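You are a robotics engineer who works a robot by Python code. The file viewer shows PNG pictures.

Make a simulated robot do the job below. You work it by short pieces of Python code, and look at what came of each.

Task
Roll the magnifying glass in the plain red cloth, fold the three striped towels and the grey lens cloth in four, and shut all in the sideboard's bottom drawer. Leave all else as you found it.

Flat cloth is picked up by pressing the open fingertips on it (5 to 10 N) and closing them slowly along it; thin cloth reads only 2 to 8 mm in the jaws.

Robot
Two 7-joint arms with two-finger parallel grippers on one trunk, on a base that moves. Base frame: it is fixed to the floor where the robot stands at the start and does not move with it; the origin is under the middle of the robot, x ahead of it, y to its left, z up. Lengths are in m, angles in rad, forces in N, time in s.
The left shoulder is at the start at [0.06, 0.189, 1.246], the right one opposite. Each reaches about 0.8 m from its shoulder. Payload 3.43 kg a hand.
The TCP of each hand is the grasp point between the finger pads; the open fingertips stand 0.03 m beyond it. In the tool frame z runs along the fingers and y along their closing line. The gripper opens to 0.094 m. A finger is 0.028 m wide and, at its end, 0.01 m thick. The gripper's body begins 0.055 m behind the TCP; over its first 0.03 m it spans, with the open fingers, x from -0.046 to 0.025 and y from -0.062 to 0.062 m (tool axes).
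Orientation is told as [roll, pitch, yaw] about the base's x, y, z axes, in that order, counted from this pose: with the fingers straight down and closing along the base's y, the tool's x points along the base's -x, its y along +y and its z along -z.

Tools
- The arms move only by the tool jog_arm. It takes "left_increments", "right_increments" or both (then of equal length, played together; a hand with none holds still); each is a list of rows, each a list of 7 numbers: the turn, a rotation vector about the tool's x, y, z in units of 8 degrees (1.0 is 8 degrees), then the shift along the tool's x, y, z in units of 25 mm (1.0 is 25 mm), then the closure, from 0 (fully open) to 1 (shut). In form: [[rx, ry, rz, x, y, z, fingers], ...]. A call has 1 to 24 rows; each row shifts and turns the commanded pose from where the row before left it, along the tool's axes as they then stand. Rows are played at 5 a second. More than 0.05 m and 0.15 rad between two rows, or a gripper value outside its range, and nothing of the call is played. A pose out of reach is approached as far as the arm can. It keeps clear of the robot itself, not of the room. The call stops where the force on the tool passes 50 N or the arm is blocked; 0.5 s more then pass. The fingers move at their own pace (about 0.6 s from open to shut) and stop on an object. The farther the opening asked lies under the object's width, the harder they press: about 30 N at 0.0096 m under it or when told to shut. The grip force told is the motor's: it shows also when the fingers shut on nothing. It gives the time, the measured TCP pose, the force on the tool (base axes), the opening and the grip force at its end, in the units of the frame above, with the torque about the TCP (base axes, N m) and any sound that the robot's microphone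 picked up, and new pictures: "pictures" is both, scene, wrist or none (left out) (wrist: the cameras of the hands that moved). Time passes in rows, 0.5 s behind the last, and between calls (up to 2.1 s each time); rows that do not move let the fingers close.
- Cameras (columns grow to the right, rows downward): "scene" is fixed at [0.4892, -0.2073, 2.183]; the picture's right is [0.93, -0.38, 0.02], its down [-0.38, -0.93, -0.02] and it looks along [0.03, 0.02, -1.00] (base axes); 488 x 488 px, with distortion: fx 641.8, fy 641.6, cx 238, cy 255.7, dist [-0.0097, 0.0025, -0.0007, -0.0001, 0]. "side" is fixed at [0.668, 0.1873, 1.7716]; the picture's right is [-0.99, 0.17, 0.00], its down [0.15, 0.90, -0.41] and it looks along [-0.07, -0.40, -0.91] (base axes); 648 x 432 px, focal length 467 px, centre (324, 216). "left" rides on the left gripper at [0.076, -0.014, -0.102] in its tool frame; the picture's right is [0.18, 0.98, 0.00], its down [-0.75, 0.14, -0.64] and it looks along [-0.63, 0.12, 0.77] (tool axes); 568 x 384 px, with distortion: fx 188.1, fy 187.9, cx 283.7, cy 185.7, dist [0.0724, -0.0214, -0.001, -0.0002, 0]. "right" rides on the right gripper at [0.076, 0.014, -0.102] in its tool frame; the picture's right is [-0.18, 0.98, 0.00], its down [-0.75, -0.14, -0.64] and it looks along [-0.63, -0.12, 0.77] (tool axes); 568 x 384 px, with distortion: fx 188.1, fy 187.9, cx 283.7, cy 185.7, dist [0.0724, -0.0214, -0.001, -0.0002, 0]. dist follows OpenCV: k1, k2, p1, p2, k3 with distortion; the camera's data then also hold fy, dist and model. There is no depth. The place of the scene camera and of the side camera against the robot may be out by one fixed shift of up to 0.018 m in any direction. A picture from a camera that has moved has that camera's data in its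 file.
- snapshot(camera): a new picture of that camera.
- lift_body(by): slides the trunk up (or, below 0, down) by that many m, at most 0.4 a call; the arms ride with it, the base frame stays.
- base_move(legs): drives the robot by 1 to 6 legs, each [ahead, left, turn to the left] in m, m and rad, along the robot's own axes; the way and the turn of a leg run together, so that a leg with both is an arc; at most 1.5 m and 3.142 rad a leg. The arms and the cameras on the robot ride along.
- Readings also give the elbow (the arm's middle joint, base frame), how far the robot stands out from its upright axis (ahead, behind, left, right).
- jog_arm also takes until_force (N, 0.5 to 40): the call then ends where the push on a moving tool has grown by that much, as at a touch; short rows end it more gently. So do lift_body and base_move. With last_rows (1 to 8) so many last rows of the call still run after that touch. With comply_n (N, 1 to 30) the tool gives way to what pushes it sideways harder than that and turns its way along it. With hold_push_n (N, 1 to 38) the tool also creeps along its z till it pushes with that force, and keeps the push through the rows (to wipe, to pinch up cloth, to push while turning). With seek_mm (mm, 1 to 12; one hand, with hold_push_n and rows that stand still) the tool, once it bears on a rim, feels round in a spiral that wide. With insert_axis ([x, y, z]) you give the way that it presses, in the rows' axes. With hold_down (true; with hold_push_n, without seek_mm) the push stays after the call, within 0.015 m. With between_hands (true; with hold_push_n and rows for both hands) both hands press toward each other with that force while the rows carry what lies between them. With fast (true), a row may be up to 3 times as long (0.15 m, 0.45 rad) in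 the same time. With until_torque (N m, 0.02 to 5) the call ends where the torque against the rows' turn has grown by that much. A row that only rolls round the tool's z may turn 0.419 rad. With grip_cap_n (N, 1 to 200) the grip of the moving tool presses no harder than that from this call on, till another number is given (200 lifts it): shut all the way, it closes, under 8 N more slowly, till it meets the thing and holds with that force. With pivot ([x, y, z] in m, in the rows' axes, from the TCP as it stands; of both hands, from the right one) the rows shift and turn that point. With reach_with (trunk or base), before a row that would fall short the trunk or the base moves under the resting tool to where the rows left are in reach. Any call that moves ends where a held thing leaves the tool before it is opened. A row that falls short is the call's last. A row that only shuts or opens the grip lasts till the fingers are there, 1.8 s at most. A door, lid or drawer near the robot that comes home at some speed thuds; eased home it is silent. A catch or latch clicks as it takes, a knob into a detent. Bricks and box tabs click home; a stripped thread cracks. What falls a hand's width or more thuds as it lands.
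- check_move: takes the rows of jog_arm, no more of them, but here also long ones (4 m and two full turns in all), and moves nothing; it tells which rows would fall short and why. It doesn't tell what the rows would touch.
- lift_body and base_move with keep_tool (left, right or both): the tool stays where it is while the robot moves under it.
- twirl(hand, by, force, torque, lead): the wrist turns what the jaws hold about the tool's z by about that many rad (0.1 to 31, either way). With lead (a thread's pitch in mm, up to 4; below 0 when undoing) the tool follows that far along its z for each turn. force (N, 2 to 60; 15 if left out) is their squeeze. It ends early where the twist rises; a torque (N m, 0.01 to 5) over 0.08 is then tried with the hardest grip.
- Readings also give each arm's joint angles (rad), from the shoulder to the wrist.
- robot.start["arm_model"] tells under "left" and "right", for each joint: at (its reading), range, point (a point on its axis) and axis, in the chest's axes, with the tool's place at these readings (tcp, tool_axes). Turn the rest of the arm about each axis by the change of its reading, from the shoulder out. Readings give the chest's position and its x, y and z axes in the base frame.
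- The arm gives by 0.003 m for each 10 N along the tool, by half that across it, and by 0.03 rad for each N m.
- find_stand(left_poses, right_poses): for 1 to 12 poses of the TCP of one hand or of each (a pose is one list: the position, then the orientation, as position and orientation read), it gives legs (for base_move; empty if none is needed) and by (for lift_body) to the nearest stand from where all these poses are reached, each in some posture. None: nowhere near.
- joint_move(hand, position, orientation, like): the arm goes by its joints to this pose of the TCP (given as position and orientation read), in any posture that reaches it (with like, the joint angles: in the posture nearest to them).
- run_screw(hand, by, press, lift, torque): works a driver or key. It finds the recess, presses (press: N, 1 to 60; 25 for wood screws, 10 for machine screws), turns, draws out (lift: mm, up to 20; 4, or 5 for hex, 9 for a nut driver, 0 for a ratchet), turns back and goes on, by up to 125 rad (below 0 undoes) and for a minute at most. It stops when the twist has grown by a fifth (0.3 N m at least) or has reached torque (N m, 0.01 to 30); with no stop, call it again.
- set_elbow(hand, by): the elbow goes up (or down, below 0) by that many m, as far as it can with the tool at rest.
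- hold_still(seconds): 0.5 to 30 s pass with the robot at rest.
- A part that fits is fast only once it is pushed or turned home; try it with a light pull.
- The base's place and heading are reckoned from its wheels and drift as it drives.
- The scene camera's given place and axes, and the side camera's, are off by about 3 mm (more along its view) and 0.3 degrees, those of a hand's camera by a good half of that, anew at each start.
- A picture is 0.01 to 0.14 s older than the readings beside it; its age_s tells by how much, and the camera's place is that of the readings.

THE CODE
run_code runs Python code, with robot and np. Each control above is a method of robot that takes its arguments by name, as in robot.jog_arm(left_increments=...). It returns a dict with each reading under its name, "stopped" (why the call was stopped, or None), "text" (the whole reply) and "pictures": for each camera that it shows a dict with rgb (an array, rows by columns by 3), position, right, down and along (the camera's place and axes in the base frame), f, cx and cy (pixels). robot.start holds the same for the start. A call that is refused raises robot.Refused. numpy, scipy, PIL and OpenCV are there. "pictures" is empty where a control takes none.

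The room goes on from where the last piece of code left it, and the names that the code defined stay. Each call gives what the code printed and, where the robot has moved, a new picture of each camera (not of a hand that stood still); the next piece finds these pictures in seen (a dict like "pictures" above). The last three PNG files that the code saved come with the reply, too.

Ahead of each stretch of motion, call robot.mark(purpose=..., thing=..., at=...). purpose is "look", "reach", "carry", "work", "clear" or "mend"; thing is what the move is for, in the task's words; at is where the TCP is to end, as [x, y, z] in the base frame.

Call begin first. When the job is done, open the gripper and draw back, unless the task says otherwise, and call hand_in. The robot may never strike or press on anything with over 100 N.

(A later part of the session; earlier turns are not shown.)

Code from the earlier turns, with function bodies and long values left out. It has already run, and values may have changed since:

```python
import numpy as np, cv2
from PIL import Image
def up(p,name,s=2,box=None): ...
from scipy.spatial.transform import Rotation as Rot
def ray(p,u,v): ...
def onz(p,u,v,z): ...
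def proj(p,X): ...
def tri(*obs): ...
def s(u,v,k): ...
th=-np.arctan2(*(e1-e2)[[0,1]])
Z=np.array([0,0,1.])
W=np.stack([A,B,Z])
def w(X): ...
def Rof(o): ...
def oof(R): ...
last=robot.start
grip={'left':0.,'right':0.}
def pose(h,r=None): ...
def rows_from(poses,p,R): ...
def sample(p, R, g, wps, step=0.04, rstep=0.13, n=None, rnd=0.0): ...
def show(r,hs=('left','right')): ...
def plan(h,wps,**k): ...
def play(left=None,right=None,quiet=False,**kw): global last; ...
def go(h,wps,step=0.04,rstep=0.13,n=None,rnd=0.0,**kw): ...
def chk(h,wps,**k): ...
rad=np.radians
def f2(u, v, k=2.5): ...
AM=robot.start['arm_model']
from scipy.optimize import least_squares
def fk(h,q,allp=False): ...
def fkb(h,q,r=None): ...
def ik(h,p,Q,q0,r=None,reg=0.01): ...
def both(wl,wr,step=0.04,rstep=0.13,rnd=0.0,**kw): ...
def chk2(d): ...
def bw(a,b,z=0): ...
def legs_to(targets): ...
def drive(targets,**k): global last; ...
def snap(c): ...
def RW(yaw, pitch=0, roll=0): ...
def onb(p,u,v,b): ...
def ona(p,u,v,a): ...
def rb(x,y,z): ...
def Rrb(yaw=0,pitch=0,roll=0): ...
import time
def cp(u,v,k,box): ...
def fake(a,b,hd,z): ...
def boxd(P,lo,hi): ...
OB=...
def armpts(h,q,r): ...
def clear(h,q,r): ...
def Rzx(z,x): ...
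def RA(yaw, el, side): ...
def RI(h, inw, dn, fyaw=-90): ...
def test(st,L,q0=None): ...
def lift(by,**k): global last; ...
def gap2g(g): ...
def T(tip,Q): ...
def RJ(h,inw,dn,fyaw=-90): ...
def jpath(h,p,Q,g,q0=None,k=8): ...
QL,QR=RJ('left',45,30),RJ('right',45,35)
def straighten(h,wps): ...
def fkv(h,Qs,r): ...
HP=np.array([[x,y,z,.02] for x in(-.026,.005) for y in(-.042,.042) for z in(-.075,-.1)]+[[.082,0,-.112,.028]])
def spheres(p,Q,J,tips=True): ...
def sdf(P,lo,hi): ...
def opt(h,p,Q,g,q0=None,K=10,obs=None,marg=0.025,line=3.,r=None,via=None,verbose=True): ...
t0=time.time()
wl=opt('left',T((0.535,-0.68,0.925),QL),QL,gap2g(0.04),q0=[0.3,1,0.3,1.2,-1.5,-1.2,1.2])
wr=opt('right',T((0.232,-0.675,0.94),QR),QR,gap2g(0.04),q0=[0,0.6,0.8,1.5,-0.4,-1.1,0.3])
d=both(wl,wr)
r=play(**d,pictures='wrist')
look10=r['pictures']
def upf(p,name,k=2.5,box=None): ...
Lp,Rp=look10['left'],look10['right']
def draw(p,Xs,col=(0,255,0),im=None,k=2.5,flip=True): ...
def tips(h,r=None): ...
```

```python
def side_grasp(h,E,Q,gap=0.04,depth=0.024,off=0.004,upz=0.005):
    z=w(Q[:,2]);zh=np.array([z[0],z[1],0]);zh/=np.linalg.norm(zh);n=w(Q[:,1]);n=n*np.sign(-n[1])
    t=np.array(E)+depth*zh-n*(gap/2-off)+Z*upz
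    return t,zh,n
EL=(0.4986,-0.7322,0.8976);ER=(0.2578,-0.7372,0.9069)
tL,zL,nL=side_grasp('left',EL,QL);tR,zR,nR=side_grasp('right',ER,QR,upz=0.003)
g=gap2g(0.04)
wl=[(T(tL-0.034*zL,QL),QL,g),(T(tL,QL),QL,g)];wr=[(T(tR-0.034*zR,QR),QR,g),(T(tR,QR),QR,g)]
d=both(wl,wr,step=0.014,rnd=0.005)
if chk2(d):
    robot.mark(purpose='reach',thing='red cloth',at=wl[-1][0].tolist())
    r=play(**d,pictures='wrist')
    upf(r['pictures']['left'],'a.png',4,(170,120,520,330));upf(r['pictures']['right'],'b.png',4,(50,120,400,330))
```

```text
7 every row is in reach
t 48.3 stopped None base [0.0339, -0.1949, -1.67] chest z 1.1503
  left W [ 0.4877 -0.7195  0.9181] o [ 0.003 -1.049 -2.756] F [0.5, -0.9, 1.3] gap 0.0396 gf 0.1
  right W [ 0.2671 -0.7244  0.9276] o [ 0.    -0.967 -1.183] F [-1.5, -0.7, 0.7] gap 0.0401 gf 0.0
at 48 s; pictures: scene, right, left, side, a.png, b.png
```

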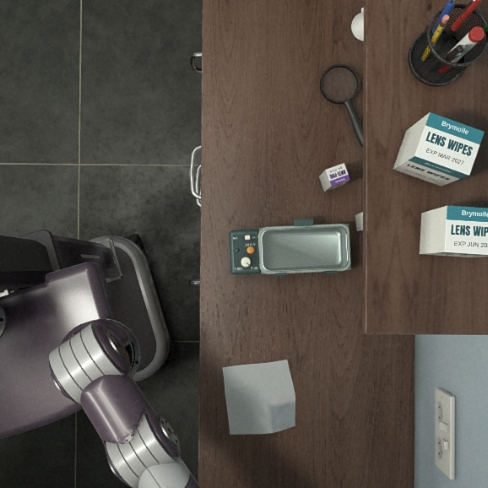

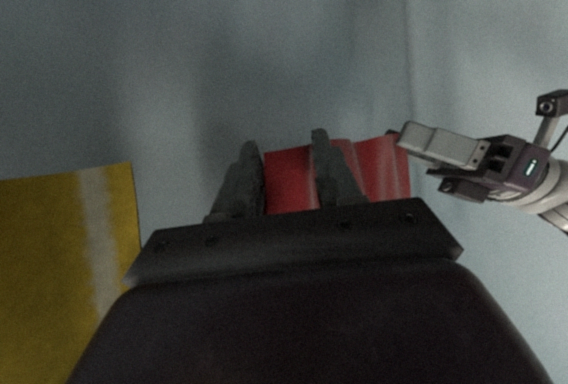

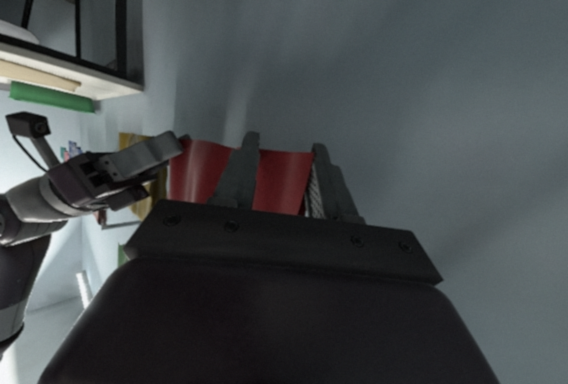

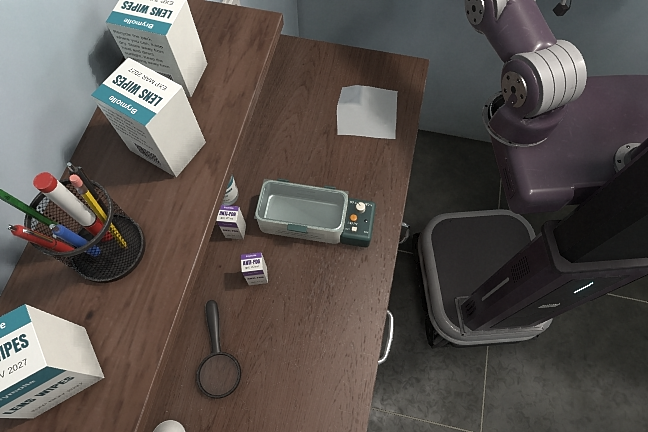

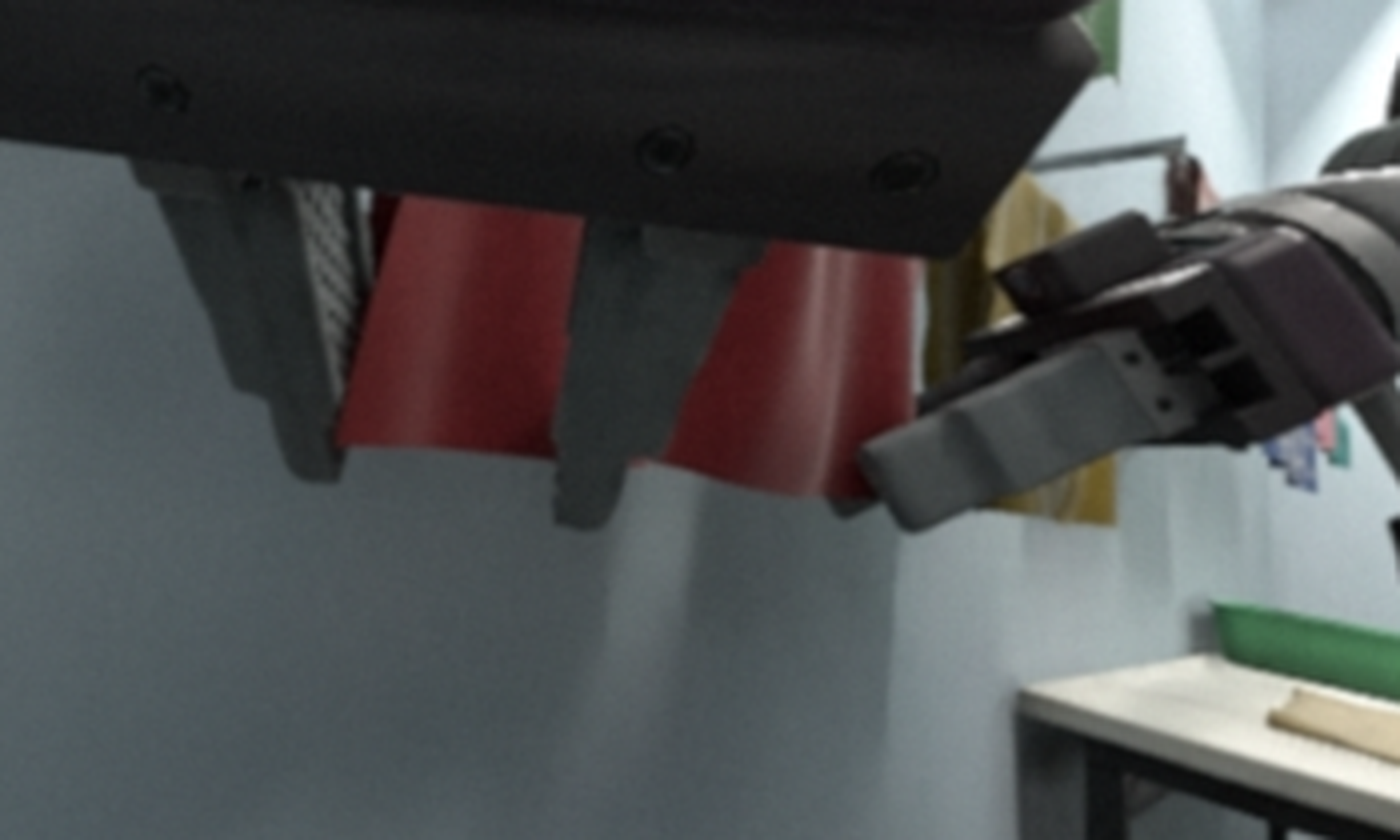

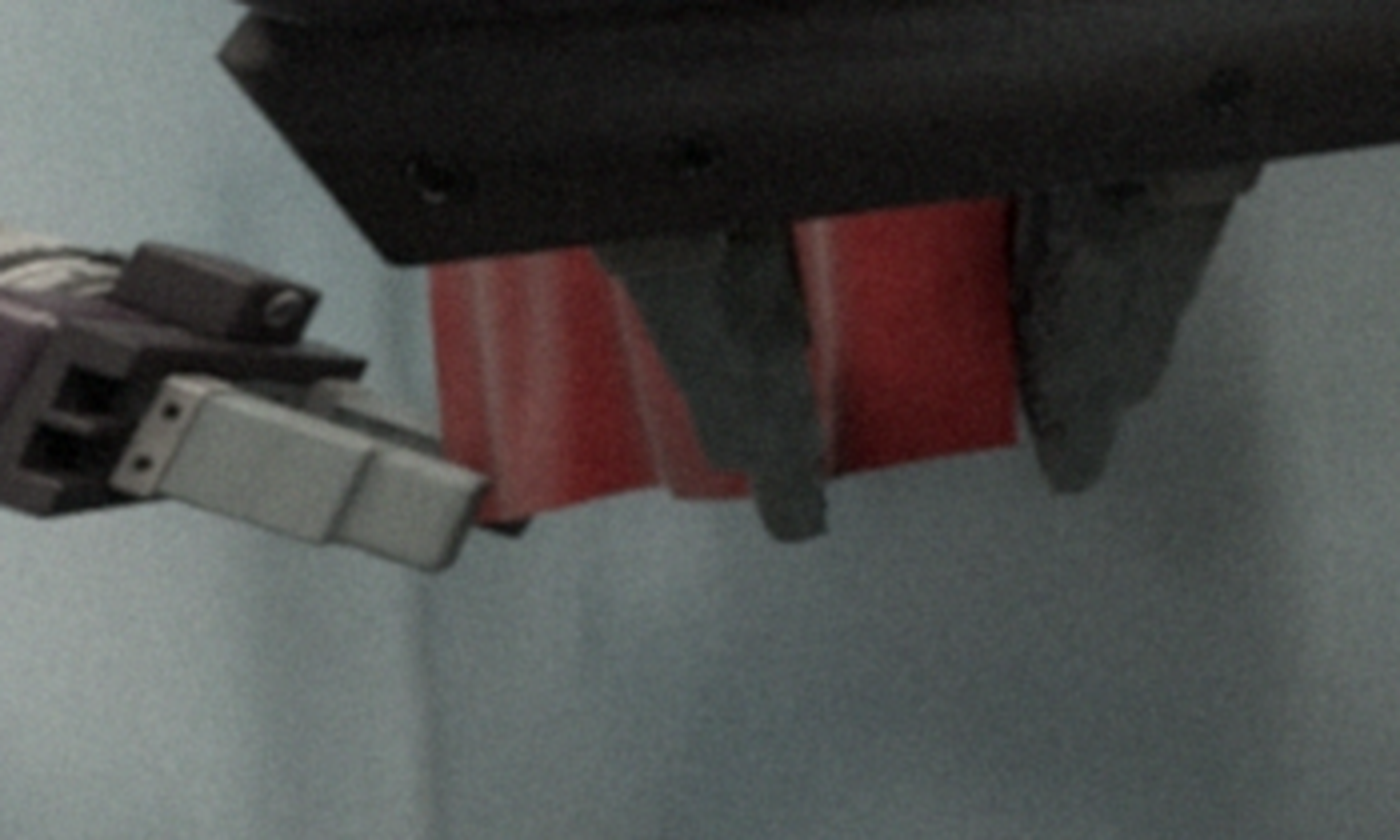

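```python
wl=[(T(tL+0.005*nL,QL),QL,1.0)];wr=[(T(tR+0.004*nR,QR),QR,1.0)]
d=dict(left=plan('left',wl,n=4),right=plan('right',wr,n=4))
for h in d: d[h].append([0,0,0,0,0,0,1.0])
r=play(**d,pictures='wrist')
upf(r['pictures']['left'],'a.png',4,(170,120,520,330));upf(r['pictures']['right'],'b.png',4,(50,120,400,330))
```

```text
t 49.4 stopped None base [0.0339, -0.1949, -1.67] chest z 1.1503
  left W [ 0.4922 -0.7223  0.9181] o [-0.005 -1.051 -2.749] F [0.1, 0.3, 1.4] gap 0.006 gf 30.0
  right W [ 0.2662 -0.7283  0.9269] o [-0.002 -0.961 -1.181] F [-1.6, -0.6, 0.7] gap 0.0065 gf 19.6
at 50 s; pictures: scene, right, left, side, a.png, b.png
```

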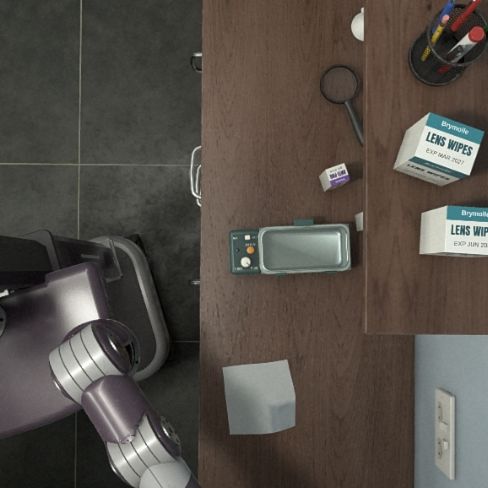

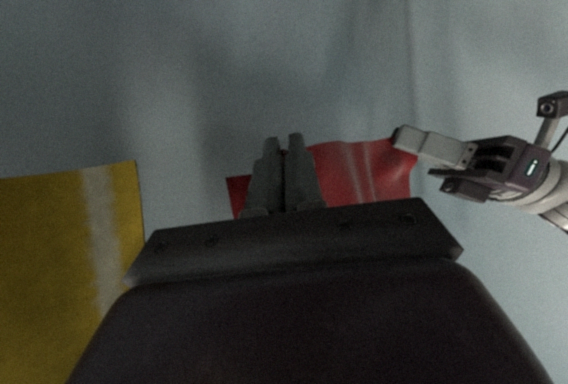

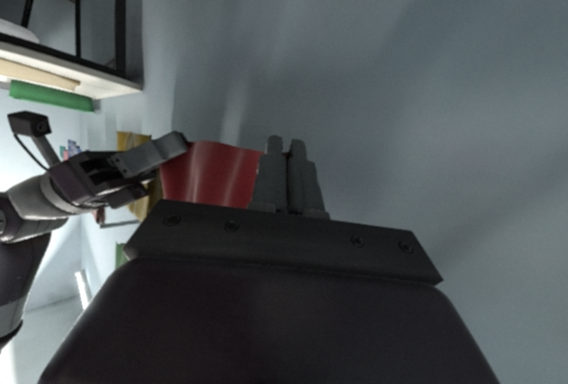

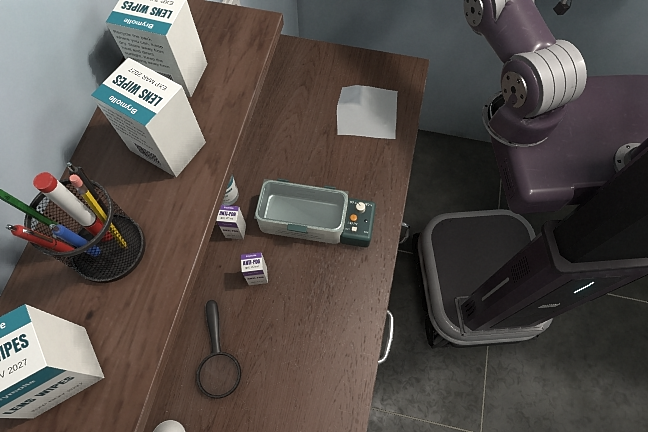

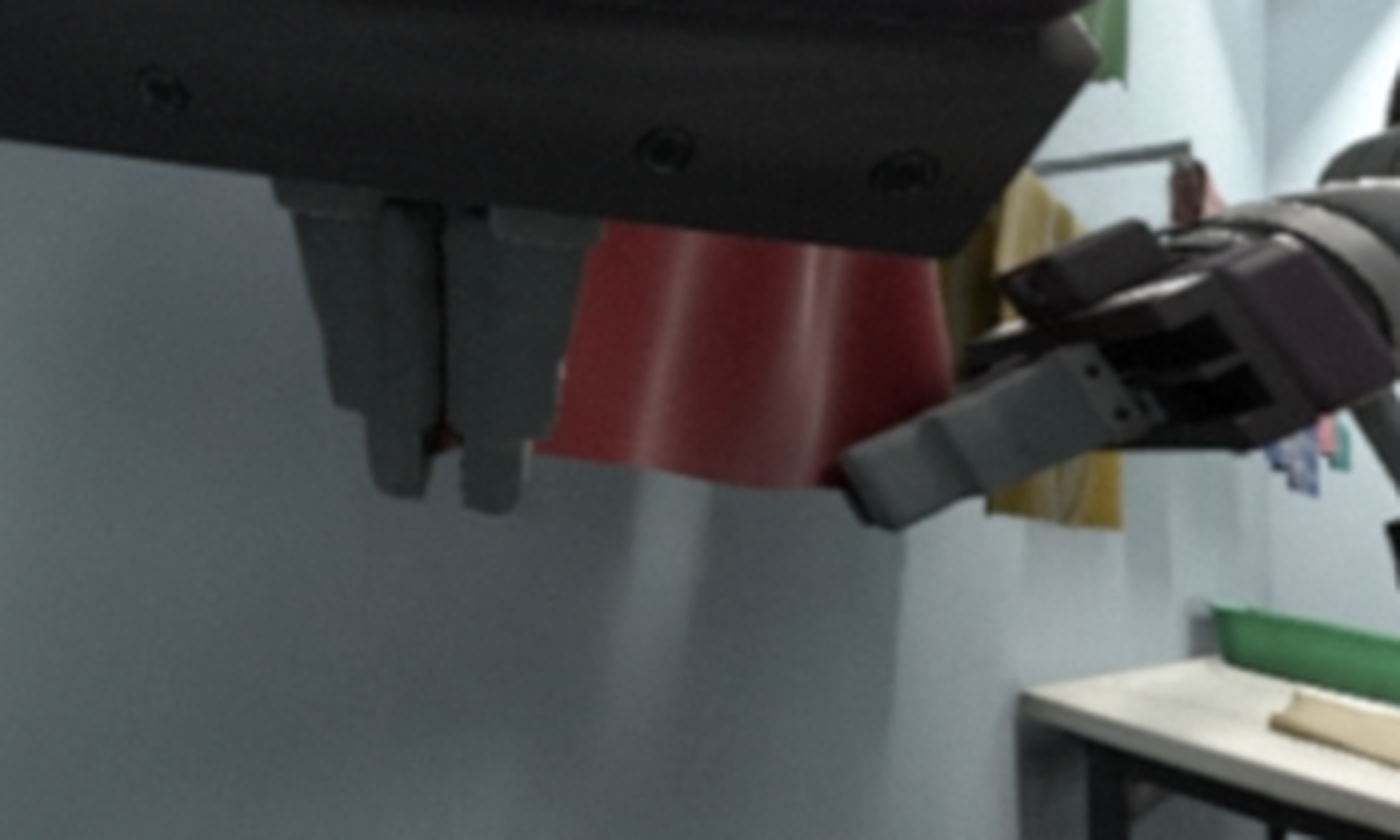

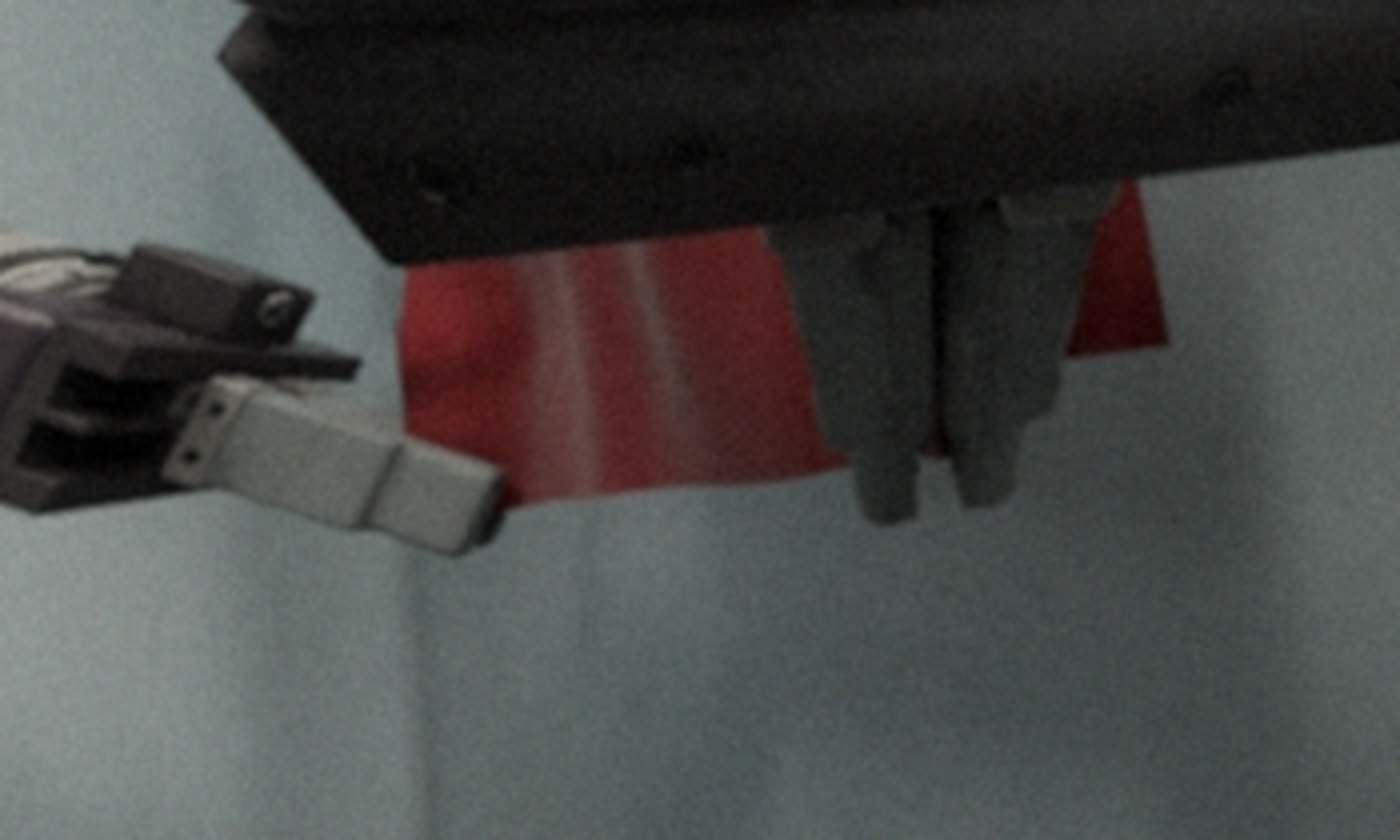

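```python
def tipw(h,r=None):
    p,Q=pose(h,r);return w(p+0.03*Q[:,2])
print(tipw('left'),tipw('right'))
def two(mids,oris,half=0.095,hem=0.,g=1.0):
    u=np.array([np.cos(rad(hem)),np.sin(rad(hem)),0])
    wl=[(T(np.array(m)+half*u,o[0]),o[0],g) for m,o in zip(mids,oris)]
    wr=[(T(np.array(m)-half*u,o[1]),o[1],g) for m,o in zip(mids,oris)]
    return wl,wr
mids=[(0.379,-0.67,0.94),(0.375,-0.62,1.01),(0.37,-0.60,1.08)]
oris=[(RJ('left',38,33),RJ('right',45,38)),(RJ('left',22,36),RJ('right',45,40)),(RJ('left',5,36),RJ('right',45,40))]
wl,wr=two(mids,oris)
d=both(wl,wr,step=0.022,rnd=0.02)
if chk2(d):
    robot.mark(purpose='carry',thing='red cloth',at=bw(0.675,0.52,0.87).tolist())
    r=play(**d,pictures='wrist');print(r['left_joint angles'],r['right_joint angles'])
    upf(r['pictures']['left'],'a.png',2);upf(r['pictures']['right'],'b.png',2)
```

```text
[ 0.4738 -0.7407  0.9032] [ 0.2836 -0.7457  0.9097]
12 every row is in reach
t 56.4 stopped None base [0.0339, -0.1949, -1.67] chest z 1.1501
  left W [ 0.4673 -0.5765  1.0968] o [ 0.004 -0.939 -2.061] F [1.3, 0.0, 1.9] gap 0.006 gf 30.0
  right W [ 0.2597 -0.5844  1.1   ] o [ 0.    -0.869 -1.18 ] F [-1.3, -0.5, 0.7] gap 0.0065 gf 19.7
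[0.326, 0.286, 0.101, 2.236, -1.145, -0.618, 0.588] [-0.51, 0.117, 0.257, 2.206, 0.052, -0.309, -0.037]
at 57 s; pictures: scene, right, left, side, a.png, b.png
```

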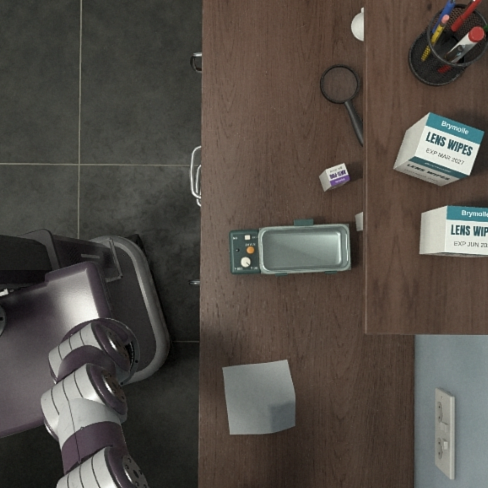

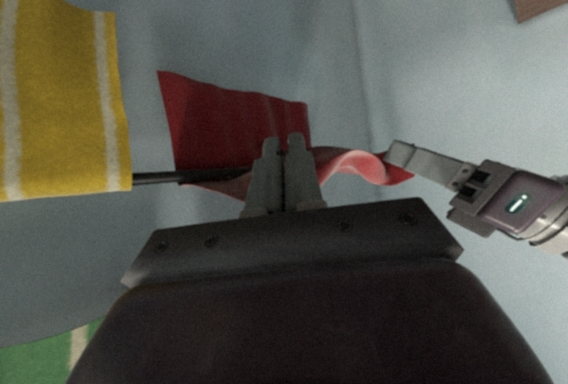

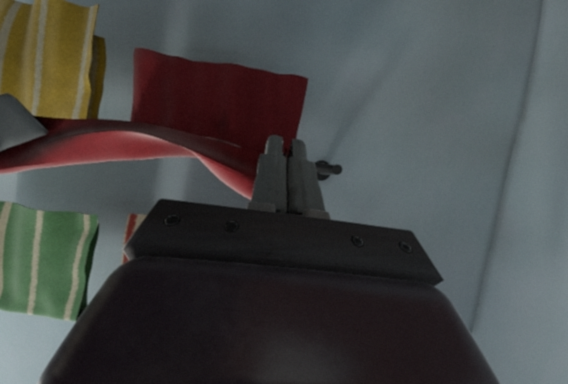

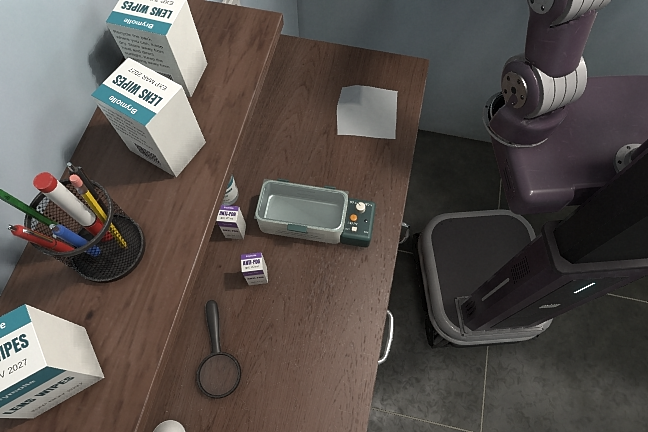

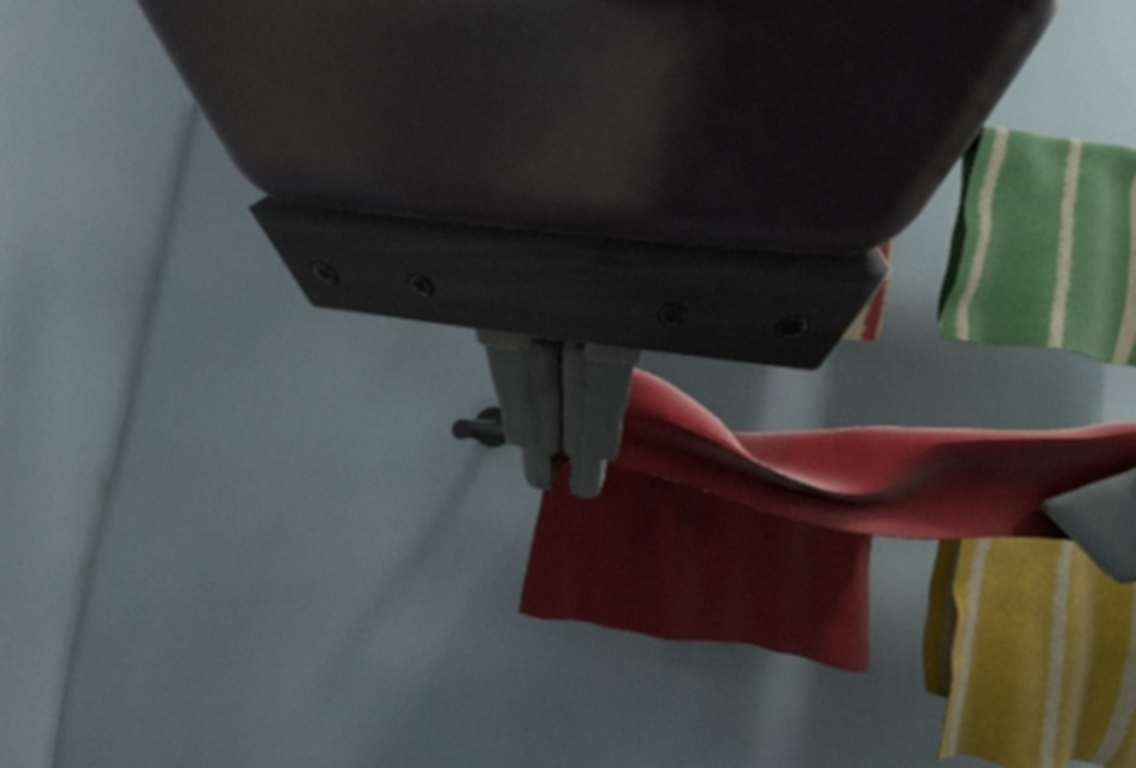

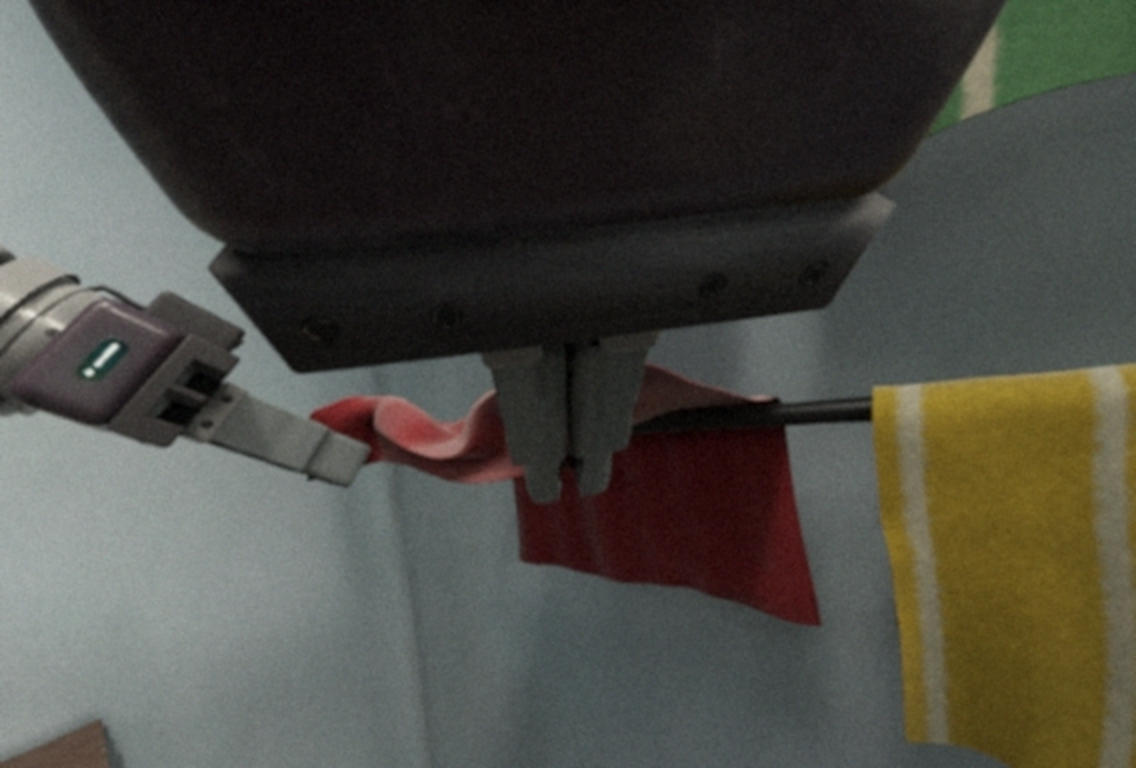

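```python
def test(st,L):
    r_=fake(*st);print(st);q={h:np.array(last[h+'_joint angles']) for h in('left','right')}
    for h,tip,Q in L:
        q[h],e1_,e2_=ik(h,T(tip,Q),Q,q[h],r_)
        print('  ',h,tip,q[h].round(2),round(e1_,3),round(e2_,2),{k:v for k,v in clear(h,q[h],r_).items() if v<0.08 and k!='rail'})
for st in[(0.13,0.62,-60,1.31),(0.13,0.66,-50,1.31),(0.12,0.72,-55,1.31)]:
    test(st,[('left',(0.655,0.2,1.18),RJ('left',-20,30)),('right',(0.465,0.2,1.18),RJ('right',40,35)),('left',(0.655,0.33,0.98),RJ('left',-10,55)),('right',(0.465,0.33,0.98),RJ('right',30,55)),('left',(0.655,0.52,0.85),RJ('left',0,85)),('right',(0.465,0.52,0.85),RJ('right',10,85))])
```

```text
(0.13, 0.62, -60, 1.31)
   left (0.655, 0.2, 1.18) [ 0.24  0.63  0.16  1.9  -0.61 -0.65  0.29] 0.0 0.0 {'shelf': 0.02}
   right (0.465, 0.2, 1.18) [-0.69  0.55  0.19  1.94  0.82 -0.58 -0.41] 0.0 0.0 {}
   left (0.655, 0.33, 0.98) [ 0.47  0.96  0.2   1.82 -1.03 -0.51  0.25] 0.0 0.0 {'shelf': 0.036}
   right (0.465, 0.33, 0.98) [-0.98  1.02  0.15  1.69  1.39 -0.5  -0.49] 0.0 0.0 {}
   left (0.655, 0.52, 0.85) [ 0.69  1.29  0.07  1.77 -1.38 -0.08  0.17] 0.0 0.0 {'shelf': 0.019}
   right (0.465, 0.52, 0.85) [-1.2   1.55 -0.21  1.38  2.84 -0.42 -1.32] 0.002 0.04 {}
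(0.13, 0.66, -50, 1.31)
   left (0.655, 0.2, 1.18) [-0.03  0.79  0.08  1.66 -0.61 -0.49  0.39] 0.0 0.0 {'shelf': 0.02}
   right (0.465, 0.2, 1.18) [-0.44  0.49  0.24  1.99  0.67 -0.59 -0.32] 0.0 0.0 {}
   left (0.655, 0.33, 0.98) [ 0.16  1.08  0.08  1.65 -1.17 -0.4   0.55] 0.0 0.0 {'shelf': 0.04}
   right (0.465, 0.33, 0.98) [-0.75  0.96  0.22  1.76  1.2  -0.51 -0.33] 0.0 0.0 {}
   left (0.655, 0.52, 0.85) [ 0.35  1.4  -0.09  1.68 -2.55 -0.13  1.5 ] 0.0 0.0 {'shelf': 0.036}
   right (0.465, 0.52, 0.85) [-0.98  1.5  -0.2   1.52  2.84 -0.32 -1.35] 0.0 0.01 {}
(0.12, 0.72, -55, 1.31)
   left (0.655, 0.2, 1.18) [ 0.01  0.91  0.02  1.49 -0.66 -0.38  0.49] 0.0 0.0 {'shelf': 0.02}
   right (0.465, 0.2, 1.18) [-0.39  0.63  0.16  1.79  0.61 -0.45 -0.38] 0.0 0.0 {}
   left (0.655, 0.33, 0.98) [ 0.18  1.18 -0.01  1.53 -1.36 -0.35  0.82] 0.0 0.0 {'shelf': 0.043}
   right (0.465, 0.33, 0.98) [-0.67  1.05  0.12  1.65  1.23 -0.43 -0.54] 0.0 0.0 {}
   left (0.655, 0.52, 0.85) [ 0.35  1.41 -0.06  1.53 -2.81 -0.22  1.86] 0.0 0.0 {'shelf': 0.046}
   right (0.465, 0.52, 0.85) [-0.92  1.54 -0.21  1.41  2.84 -0.38 -1.51] 0.001 0.03 {}
at 57 s; pictures: none, as the robot has not moved
```

```python
lift(0.16)
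r=drive([(0.11,0.48,th+rad(-73)),(0.12,0.68,th+rad(-55))])
print(tipw('left'),tipw('right'))
```

```text
t 62.5 stopped None base [0.0339, -0.1949, -1.67] chest z 1.3098
  left W [ 0.467  -0.5768  1.2565] o [ 0.004 -0.939 -2.061] F [0.8, 0.9, 1.5] gap 0.006 gf 30.3
  right W [ 0.2596 -0.585   1.2596] o [ 0.    -0.869 -1.181] F [-1.2, -0.3, 0.6] gap 0.0065 gf 18.9
[[-0.6172  0.1927 -0.0018]
 [-0.1761  0.0971  0.3142]]
t 68.2 stopped None base [0.3765, 0.5885, -1.358] chest z 1.31
  left W [0.5875 0.4074 1.2582] o [ 0.005 -0.942 -1.751] F [0.2, 0.7, 1.7] gap 0.006 gf 29.9
  right W [0.392  0.336  1.2611] o [ 0.002 -0.867 -0.873] F [-0.8, -0.7, 0.6] gap 0.0065 gf 19.4
base W [0.1192 0.6884] -0.9602509210009517
[0.5929 0.3837 1.2406] [0.4123 0.3255 1.2417]
at 69 s; pictures: scene, right, left, side
```

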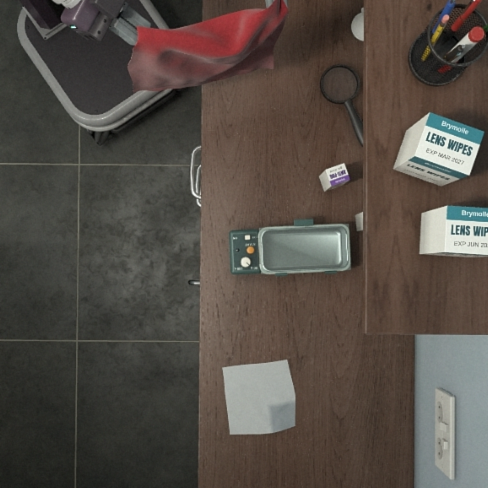

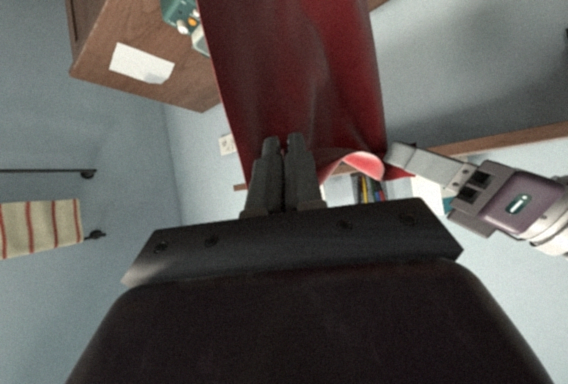

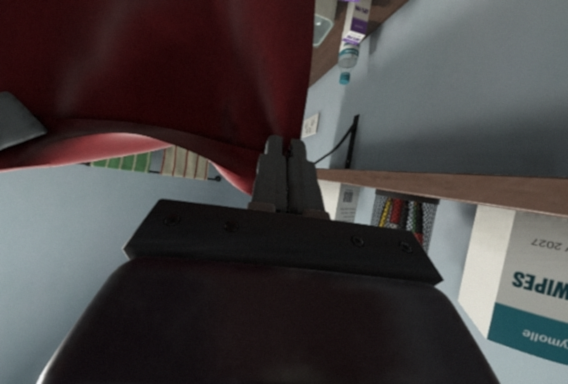

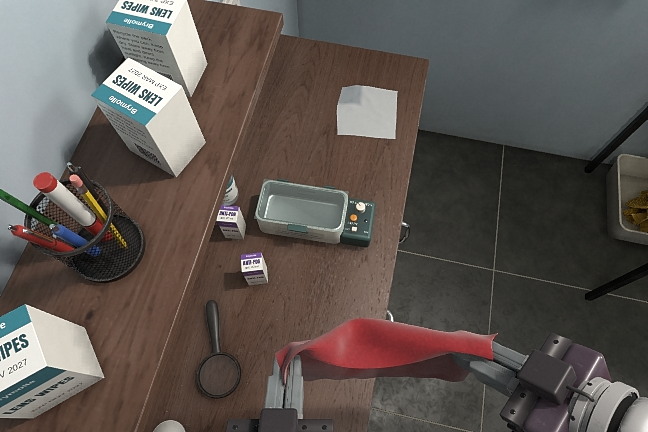

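```python
Sn,Dn=seen['scene'],seen['side']
Image.fromarray(draw(Sn,tips('left')+tips('right'),k=5,flip=False)[0:800,0:1600]).save('a.png')
Image.fromarray(draw(Dn,tips('left')+tips('right'),k=5,flip=False)[1500:2160,1200:2900]).save('b.png')
up(seen['right'],'c.png',5,(40,0,260,160))
```

```text
at 69 s; pictures: a.png, b.png, c.png
```

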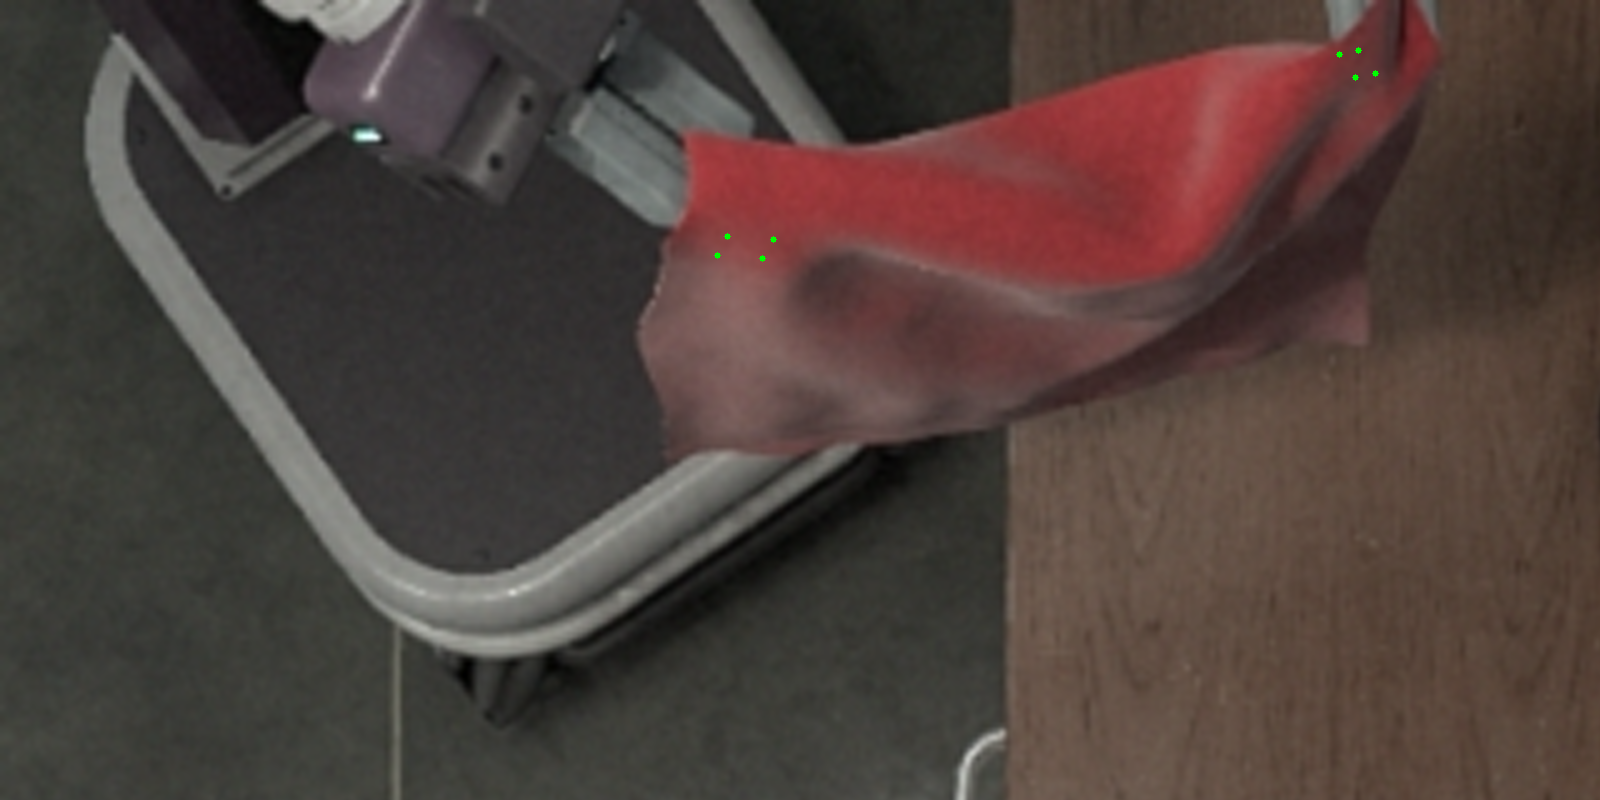

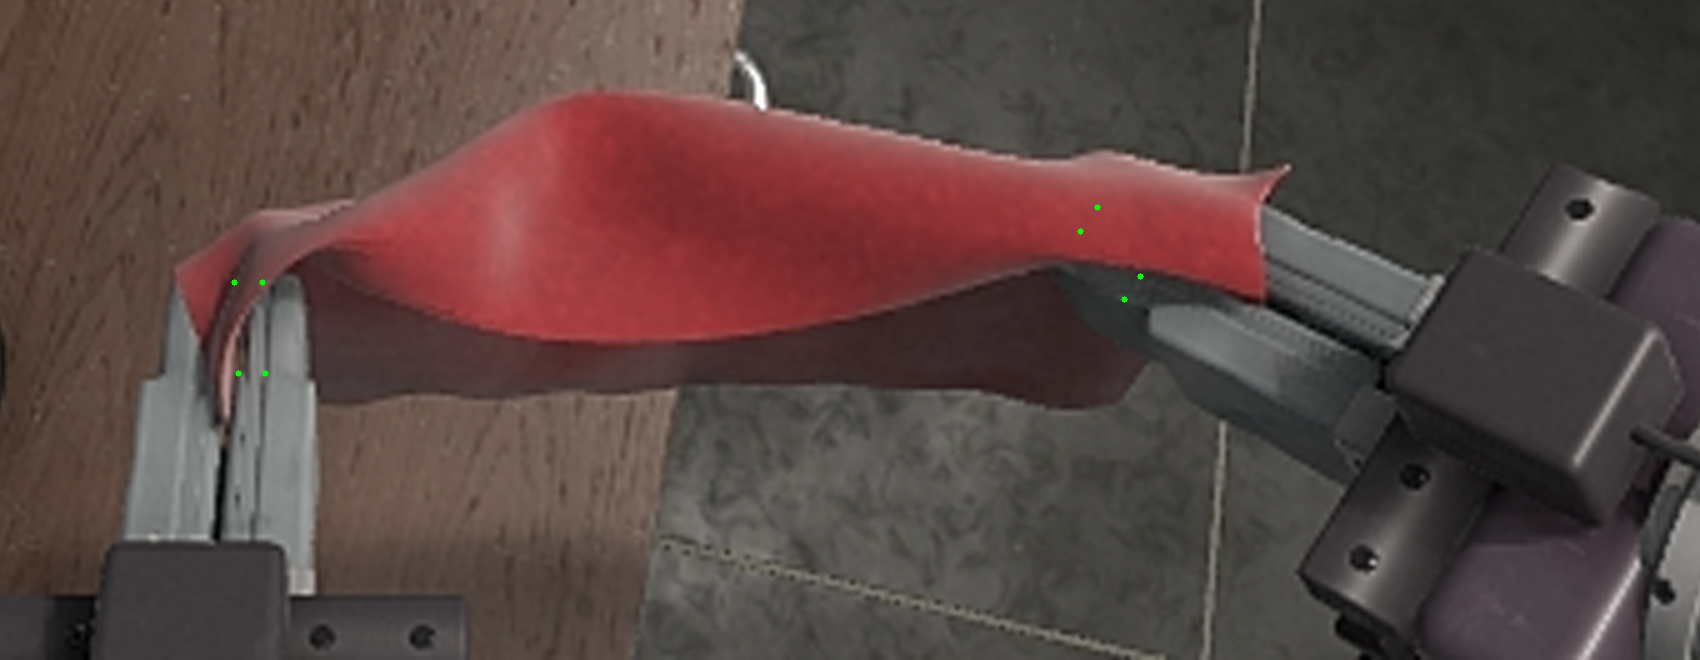

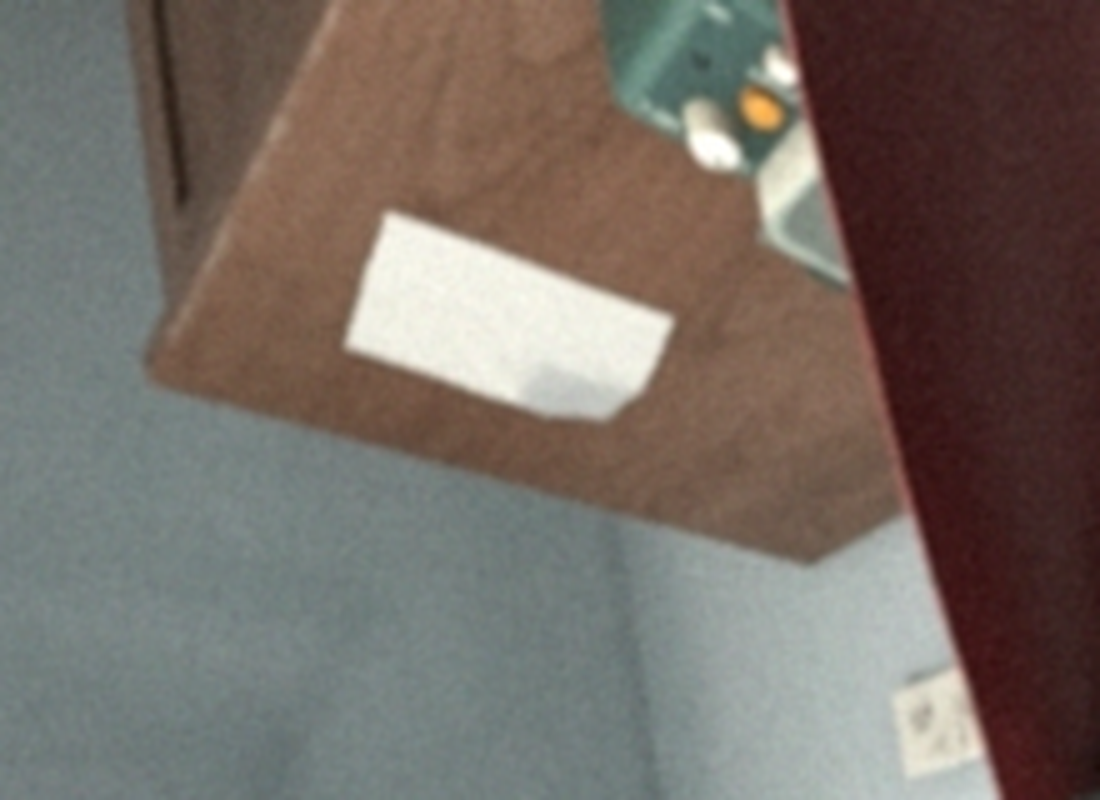

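```python
Rp=seen['right']
for uv in[(148,376),(330,5),(810,565),(388,212),(345,346),(675,319)]: print(uv,w(onz(Rp,*cp(*uv,5,(40,0)),0.835)))
print('ref',w(np.array([0.4038,-0.3851,0.8492])),w(np.array([0.3658,-0.5216,0.8445])),w(np.array([0.5343,-0.4254,0.8385])))
X,e=tri((Sn,*cp(668,458,5,(0,0))),(Dn,*cp(1105,405,5,(240,300))));print(w(X),e)
for z in(0.88,0.9,0.92):print(w(onz(Sn,*cp(1368,345,5,(0,0)),z)),w(onz(Dn,*cp(320,405,5,(240,300)),z)),w(onz(Sn,*cp(668,458,5,(0,0)),z)))
X,e=tri((Sn,*cp(686,133,5,(0,0))),(Dn,*cp(1266,303,5,(240,300))));print(w(X),e)
Lp=seen['left']
for uv in [(330,170),(560,183),(330,182),(560,208)]: print('shelf',w(onz(Lp,*uv,1.245)),w(ona(Lp,*uv,0.72)))
```

```text
(148, 376) [ 0.4475 -0.4209  0.835 ]
(330, 5) [ 0.4472 -0.0747  0.835 ]
(810, 565) [ 0.8752 -0.4189  0.835 ]
(388, 212) [ 0.4954 -0.1833  0.835 ]
(345, 346) [ 0.5115 -0.3175  0.835 ]
(675, 319) [ 0.626  -0.1642  0.835 ]
ref [ 0.5214 -0.1986  0.8492] [ 0.5393 -0.3392  0.8445] [ 0.6574 -0.1852  0.8385]
[0.3555 0.3256 1.0182] [0.0018, 0.0018]
[0.622  0.4146 0.88  ] [0.5951 0.3713 0.88  ] [0.3366 0.3639 0.88  ]
[0.6206 0.4082 0.9   ] [0.594  0.3726 0.9   ] [0.3396 0.3583 0.9   ]
[0.6193 0.4018 0.92  ] [0.5928 0.374  0.92  ] [0.3426 0.3527 0.92  ]
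[0.3995 0.3386 1.299 ] [0.0036, 0.0036]
shelf [0.6567 0.3495 1.245 ] [0.72   0.2491 1.2382]
shelf [0.6714 0.4873 1.245 ] [0.72   0.4724 1.2404]
shelf [-1.3938  3.5349  1.245 ] [0.72   0.255  1.2581]
shelf [1.1849 0.3366 1.245 ] [0.72   0.4743 1.2537]
at 69 s; pictures: none, as the robot has not moved
```

```python
OB['sb']=([0.458,-0.462,0],[0.91,0.93,0.828]);OB['shelf']=([0.712,-0.09,1.238],[0.91,0.9,1.26])
def follow(h,wps,r=None,**k):
    r=r or last;q=np.array(r[h+'_joint angles']);p,R=pose(h,r);cl={};qs=[]
    for p_,Q_,g_ in sample(p,R,grip[h],wps,**k):
        q,e1_,e2_=ik(h,p_,Q_,q,r);qs.append(q)
        for kk,v in clear(h,q,r).items():cl[kk]=min(cl.get(kk,9),v)
    print(h,'end',q.round(2),'max step',np.abs(np.diff([r[h+'_joint angles']]+qs,axis=0)).max().round(2),{k_:v for k_,v in cl.items() if v<0.06})
wl,wr=two([(0.572,0.2,1.165)],[(RJ('left',-36,48),RJ('right',46,48))],half=0.096)
follow('left',wl);follow('right',wr)
d=both(wl,wr,step=0.02,rstep=0.08)
if chk2(d):
    r=play(**d);last=robot.hold_still(seconds=0.6)
    Sn,Dn=snap('scene'),snap('side')
    Image.fromarray(draw(Sn,tips('left')+tips('right'),k=4,flip=False)[0:1000,400:1600]).save('a.png')
    Image.fromarray(draw(Dn,tips('left')+tips('right'),k=4,flip=False)[700:1728,700:2200]).save('b.png')
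```

```text
left end [-0.05  1.   -0.22  1.49 -0.3   0.15  0.35] max step 1.35 {'shelf': 0.02}
right end [-0.41  0.75 -0.1   1.82  1.19 -0.15 -1.02] max step 0.55 {}
11 left hand would fall short: row 10, 11 (row 10: the arm can't take that pose from this posture; short by 0.017 m and 0.035 rad; another posture of the arm reaches the last pose; with reach_with the robot looks for a place from which the rows are in reach)
at 72 s; pictures: scene, side
```

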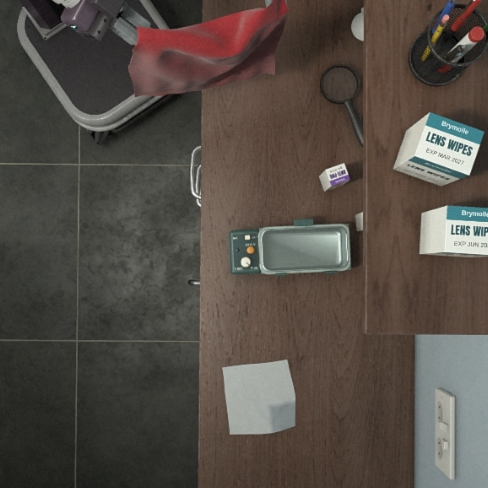

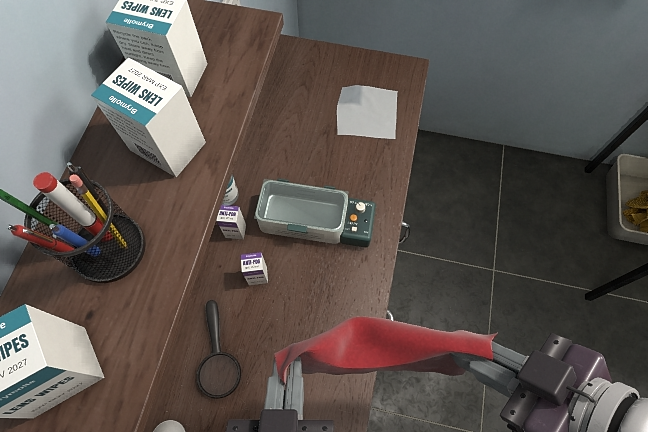

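```python
def shoulder(h,r=None):
    r=r or last;return w(np.array(r['chest axes']).T@np.array(AM[h]['point'][1])+np.array(r['chest position']))
def RP(h,tip,dn,yaw=None,r=None):
    # fingers in the arm's plane, dn below level; yaw = heading the hand would have when upright (deg, W)
    v=np.array(tip)-shoulder(h,r);az=np.degrees(np.arctan2(v[1],v[0]));Q=RW(az,dn-90)
    if yaw is not None: Q=Q@Rot.from_euler('z',-rad(yaw-az)).as_matrix()
    return Q
def two2(specs,half=0.096,hem=0.,g=1.0):
    u=np.array([np.cos(rad(hem)),np.sin(rad(hem)),0]);out=[]
    for h,sg in(('left',1),('right',-1)):
        L=[]
        for m,oL,oR in specs:
            t=np.array(m)+sg*half*u;Q=RP(h,t,*(oL if h=='left' else oR));L.append((T(t,Q),Q,g))
        out.append(L)
    return out
wl,wr=two2([((0.545,0.27,1.2),(30,None),(38,None)),((0.572,0.2,1.165),(46,None),(48,-45))])
print([np.degrees(oof(x[1])[2]-th) for x in wl+wr])
follow('left',wl,step=0.02,rstep=0.08);follow('right',wr,step=0.02,rstep=0.08)
d=both(wl,wr,step=0.02,rstep=0.08,rnd=0.02)
def views(a=(0,1000,400,1600),b=(700,1728,700,2200),k=4,pts=None):
    global Sn,Dn
    Sn,Dn=snap('scene'),snap('side');pts=tips('left')+tips('right') if pts is None else pts
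    Image.fromarray(draw(Sn,pts,k=k,flip=False)[a[0]:a[1],a[2]:a[3]]).save('a.png')
    Image.fromarray(draw(Dn,pts,k=k,flip=False)[b[0]:b[1],b[2]:b[3]]).save('b.png')
if chk2(d):
    r=play(**d);views()
```

```text
[np.float64(-55.22769343212465), np.float64(-56.777235388088386), np.float64(-30.254032608216452), np.float64(-48.38649675057322)]
left end [-0.03  0.88  0.    1.41 -0.02  0.08  0.02] max step 0.18 {'shelf': 0.019}
right end [-0.35  0.61  0.17  1.68 -0.04 -0.06  0.22] max step 0.08 {}
11 every row is in reach
t 78.2 stopped None base [0.3765, 0.5884, -1.358] chest z 1.31
  left W [0.656  0.2137 1.1846] o [ 0.    -0.762 -1.391] F [-1.7, 1.6, 1.5] gap 0.006 gf 30.2
  right W [0.4609 0.2084 1.1864] o [ 0.161 -0.719 -1.241] F [1.5, -1.6, 0.8] gap 0.0065 gf 19.7
at 79 s; pictures: scene, right, left, side, a.png, b.png
```

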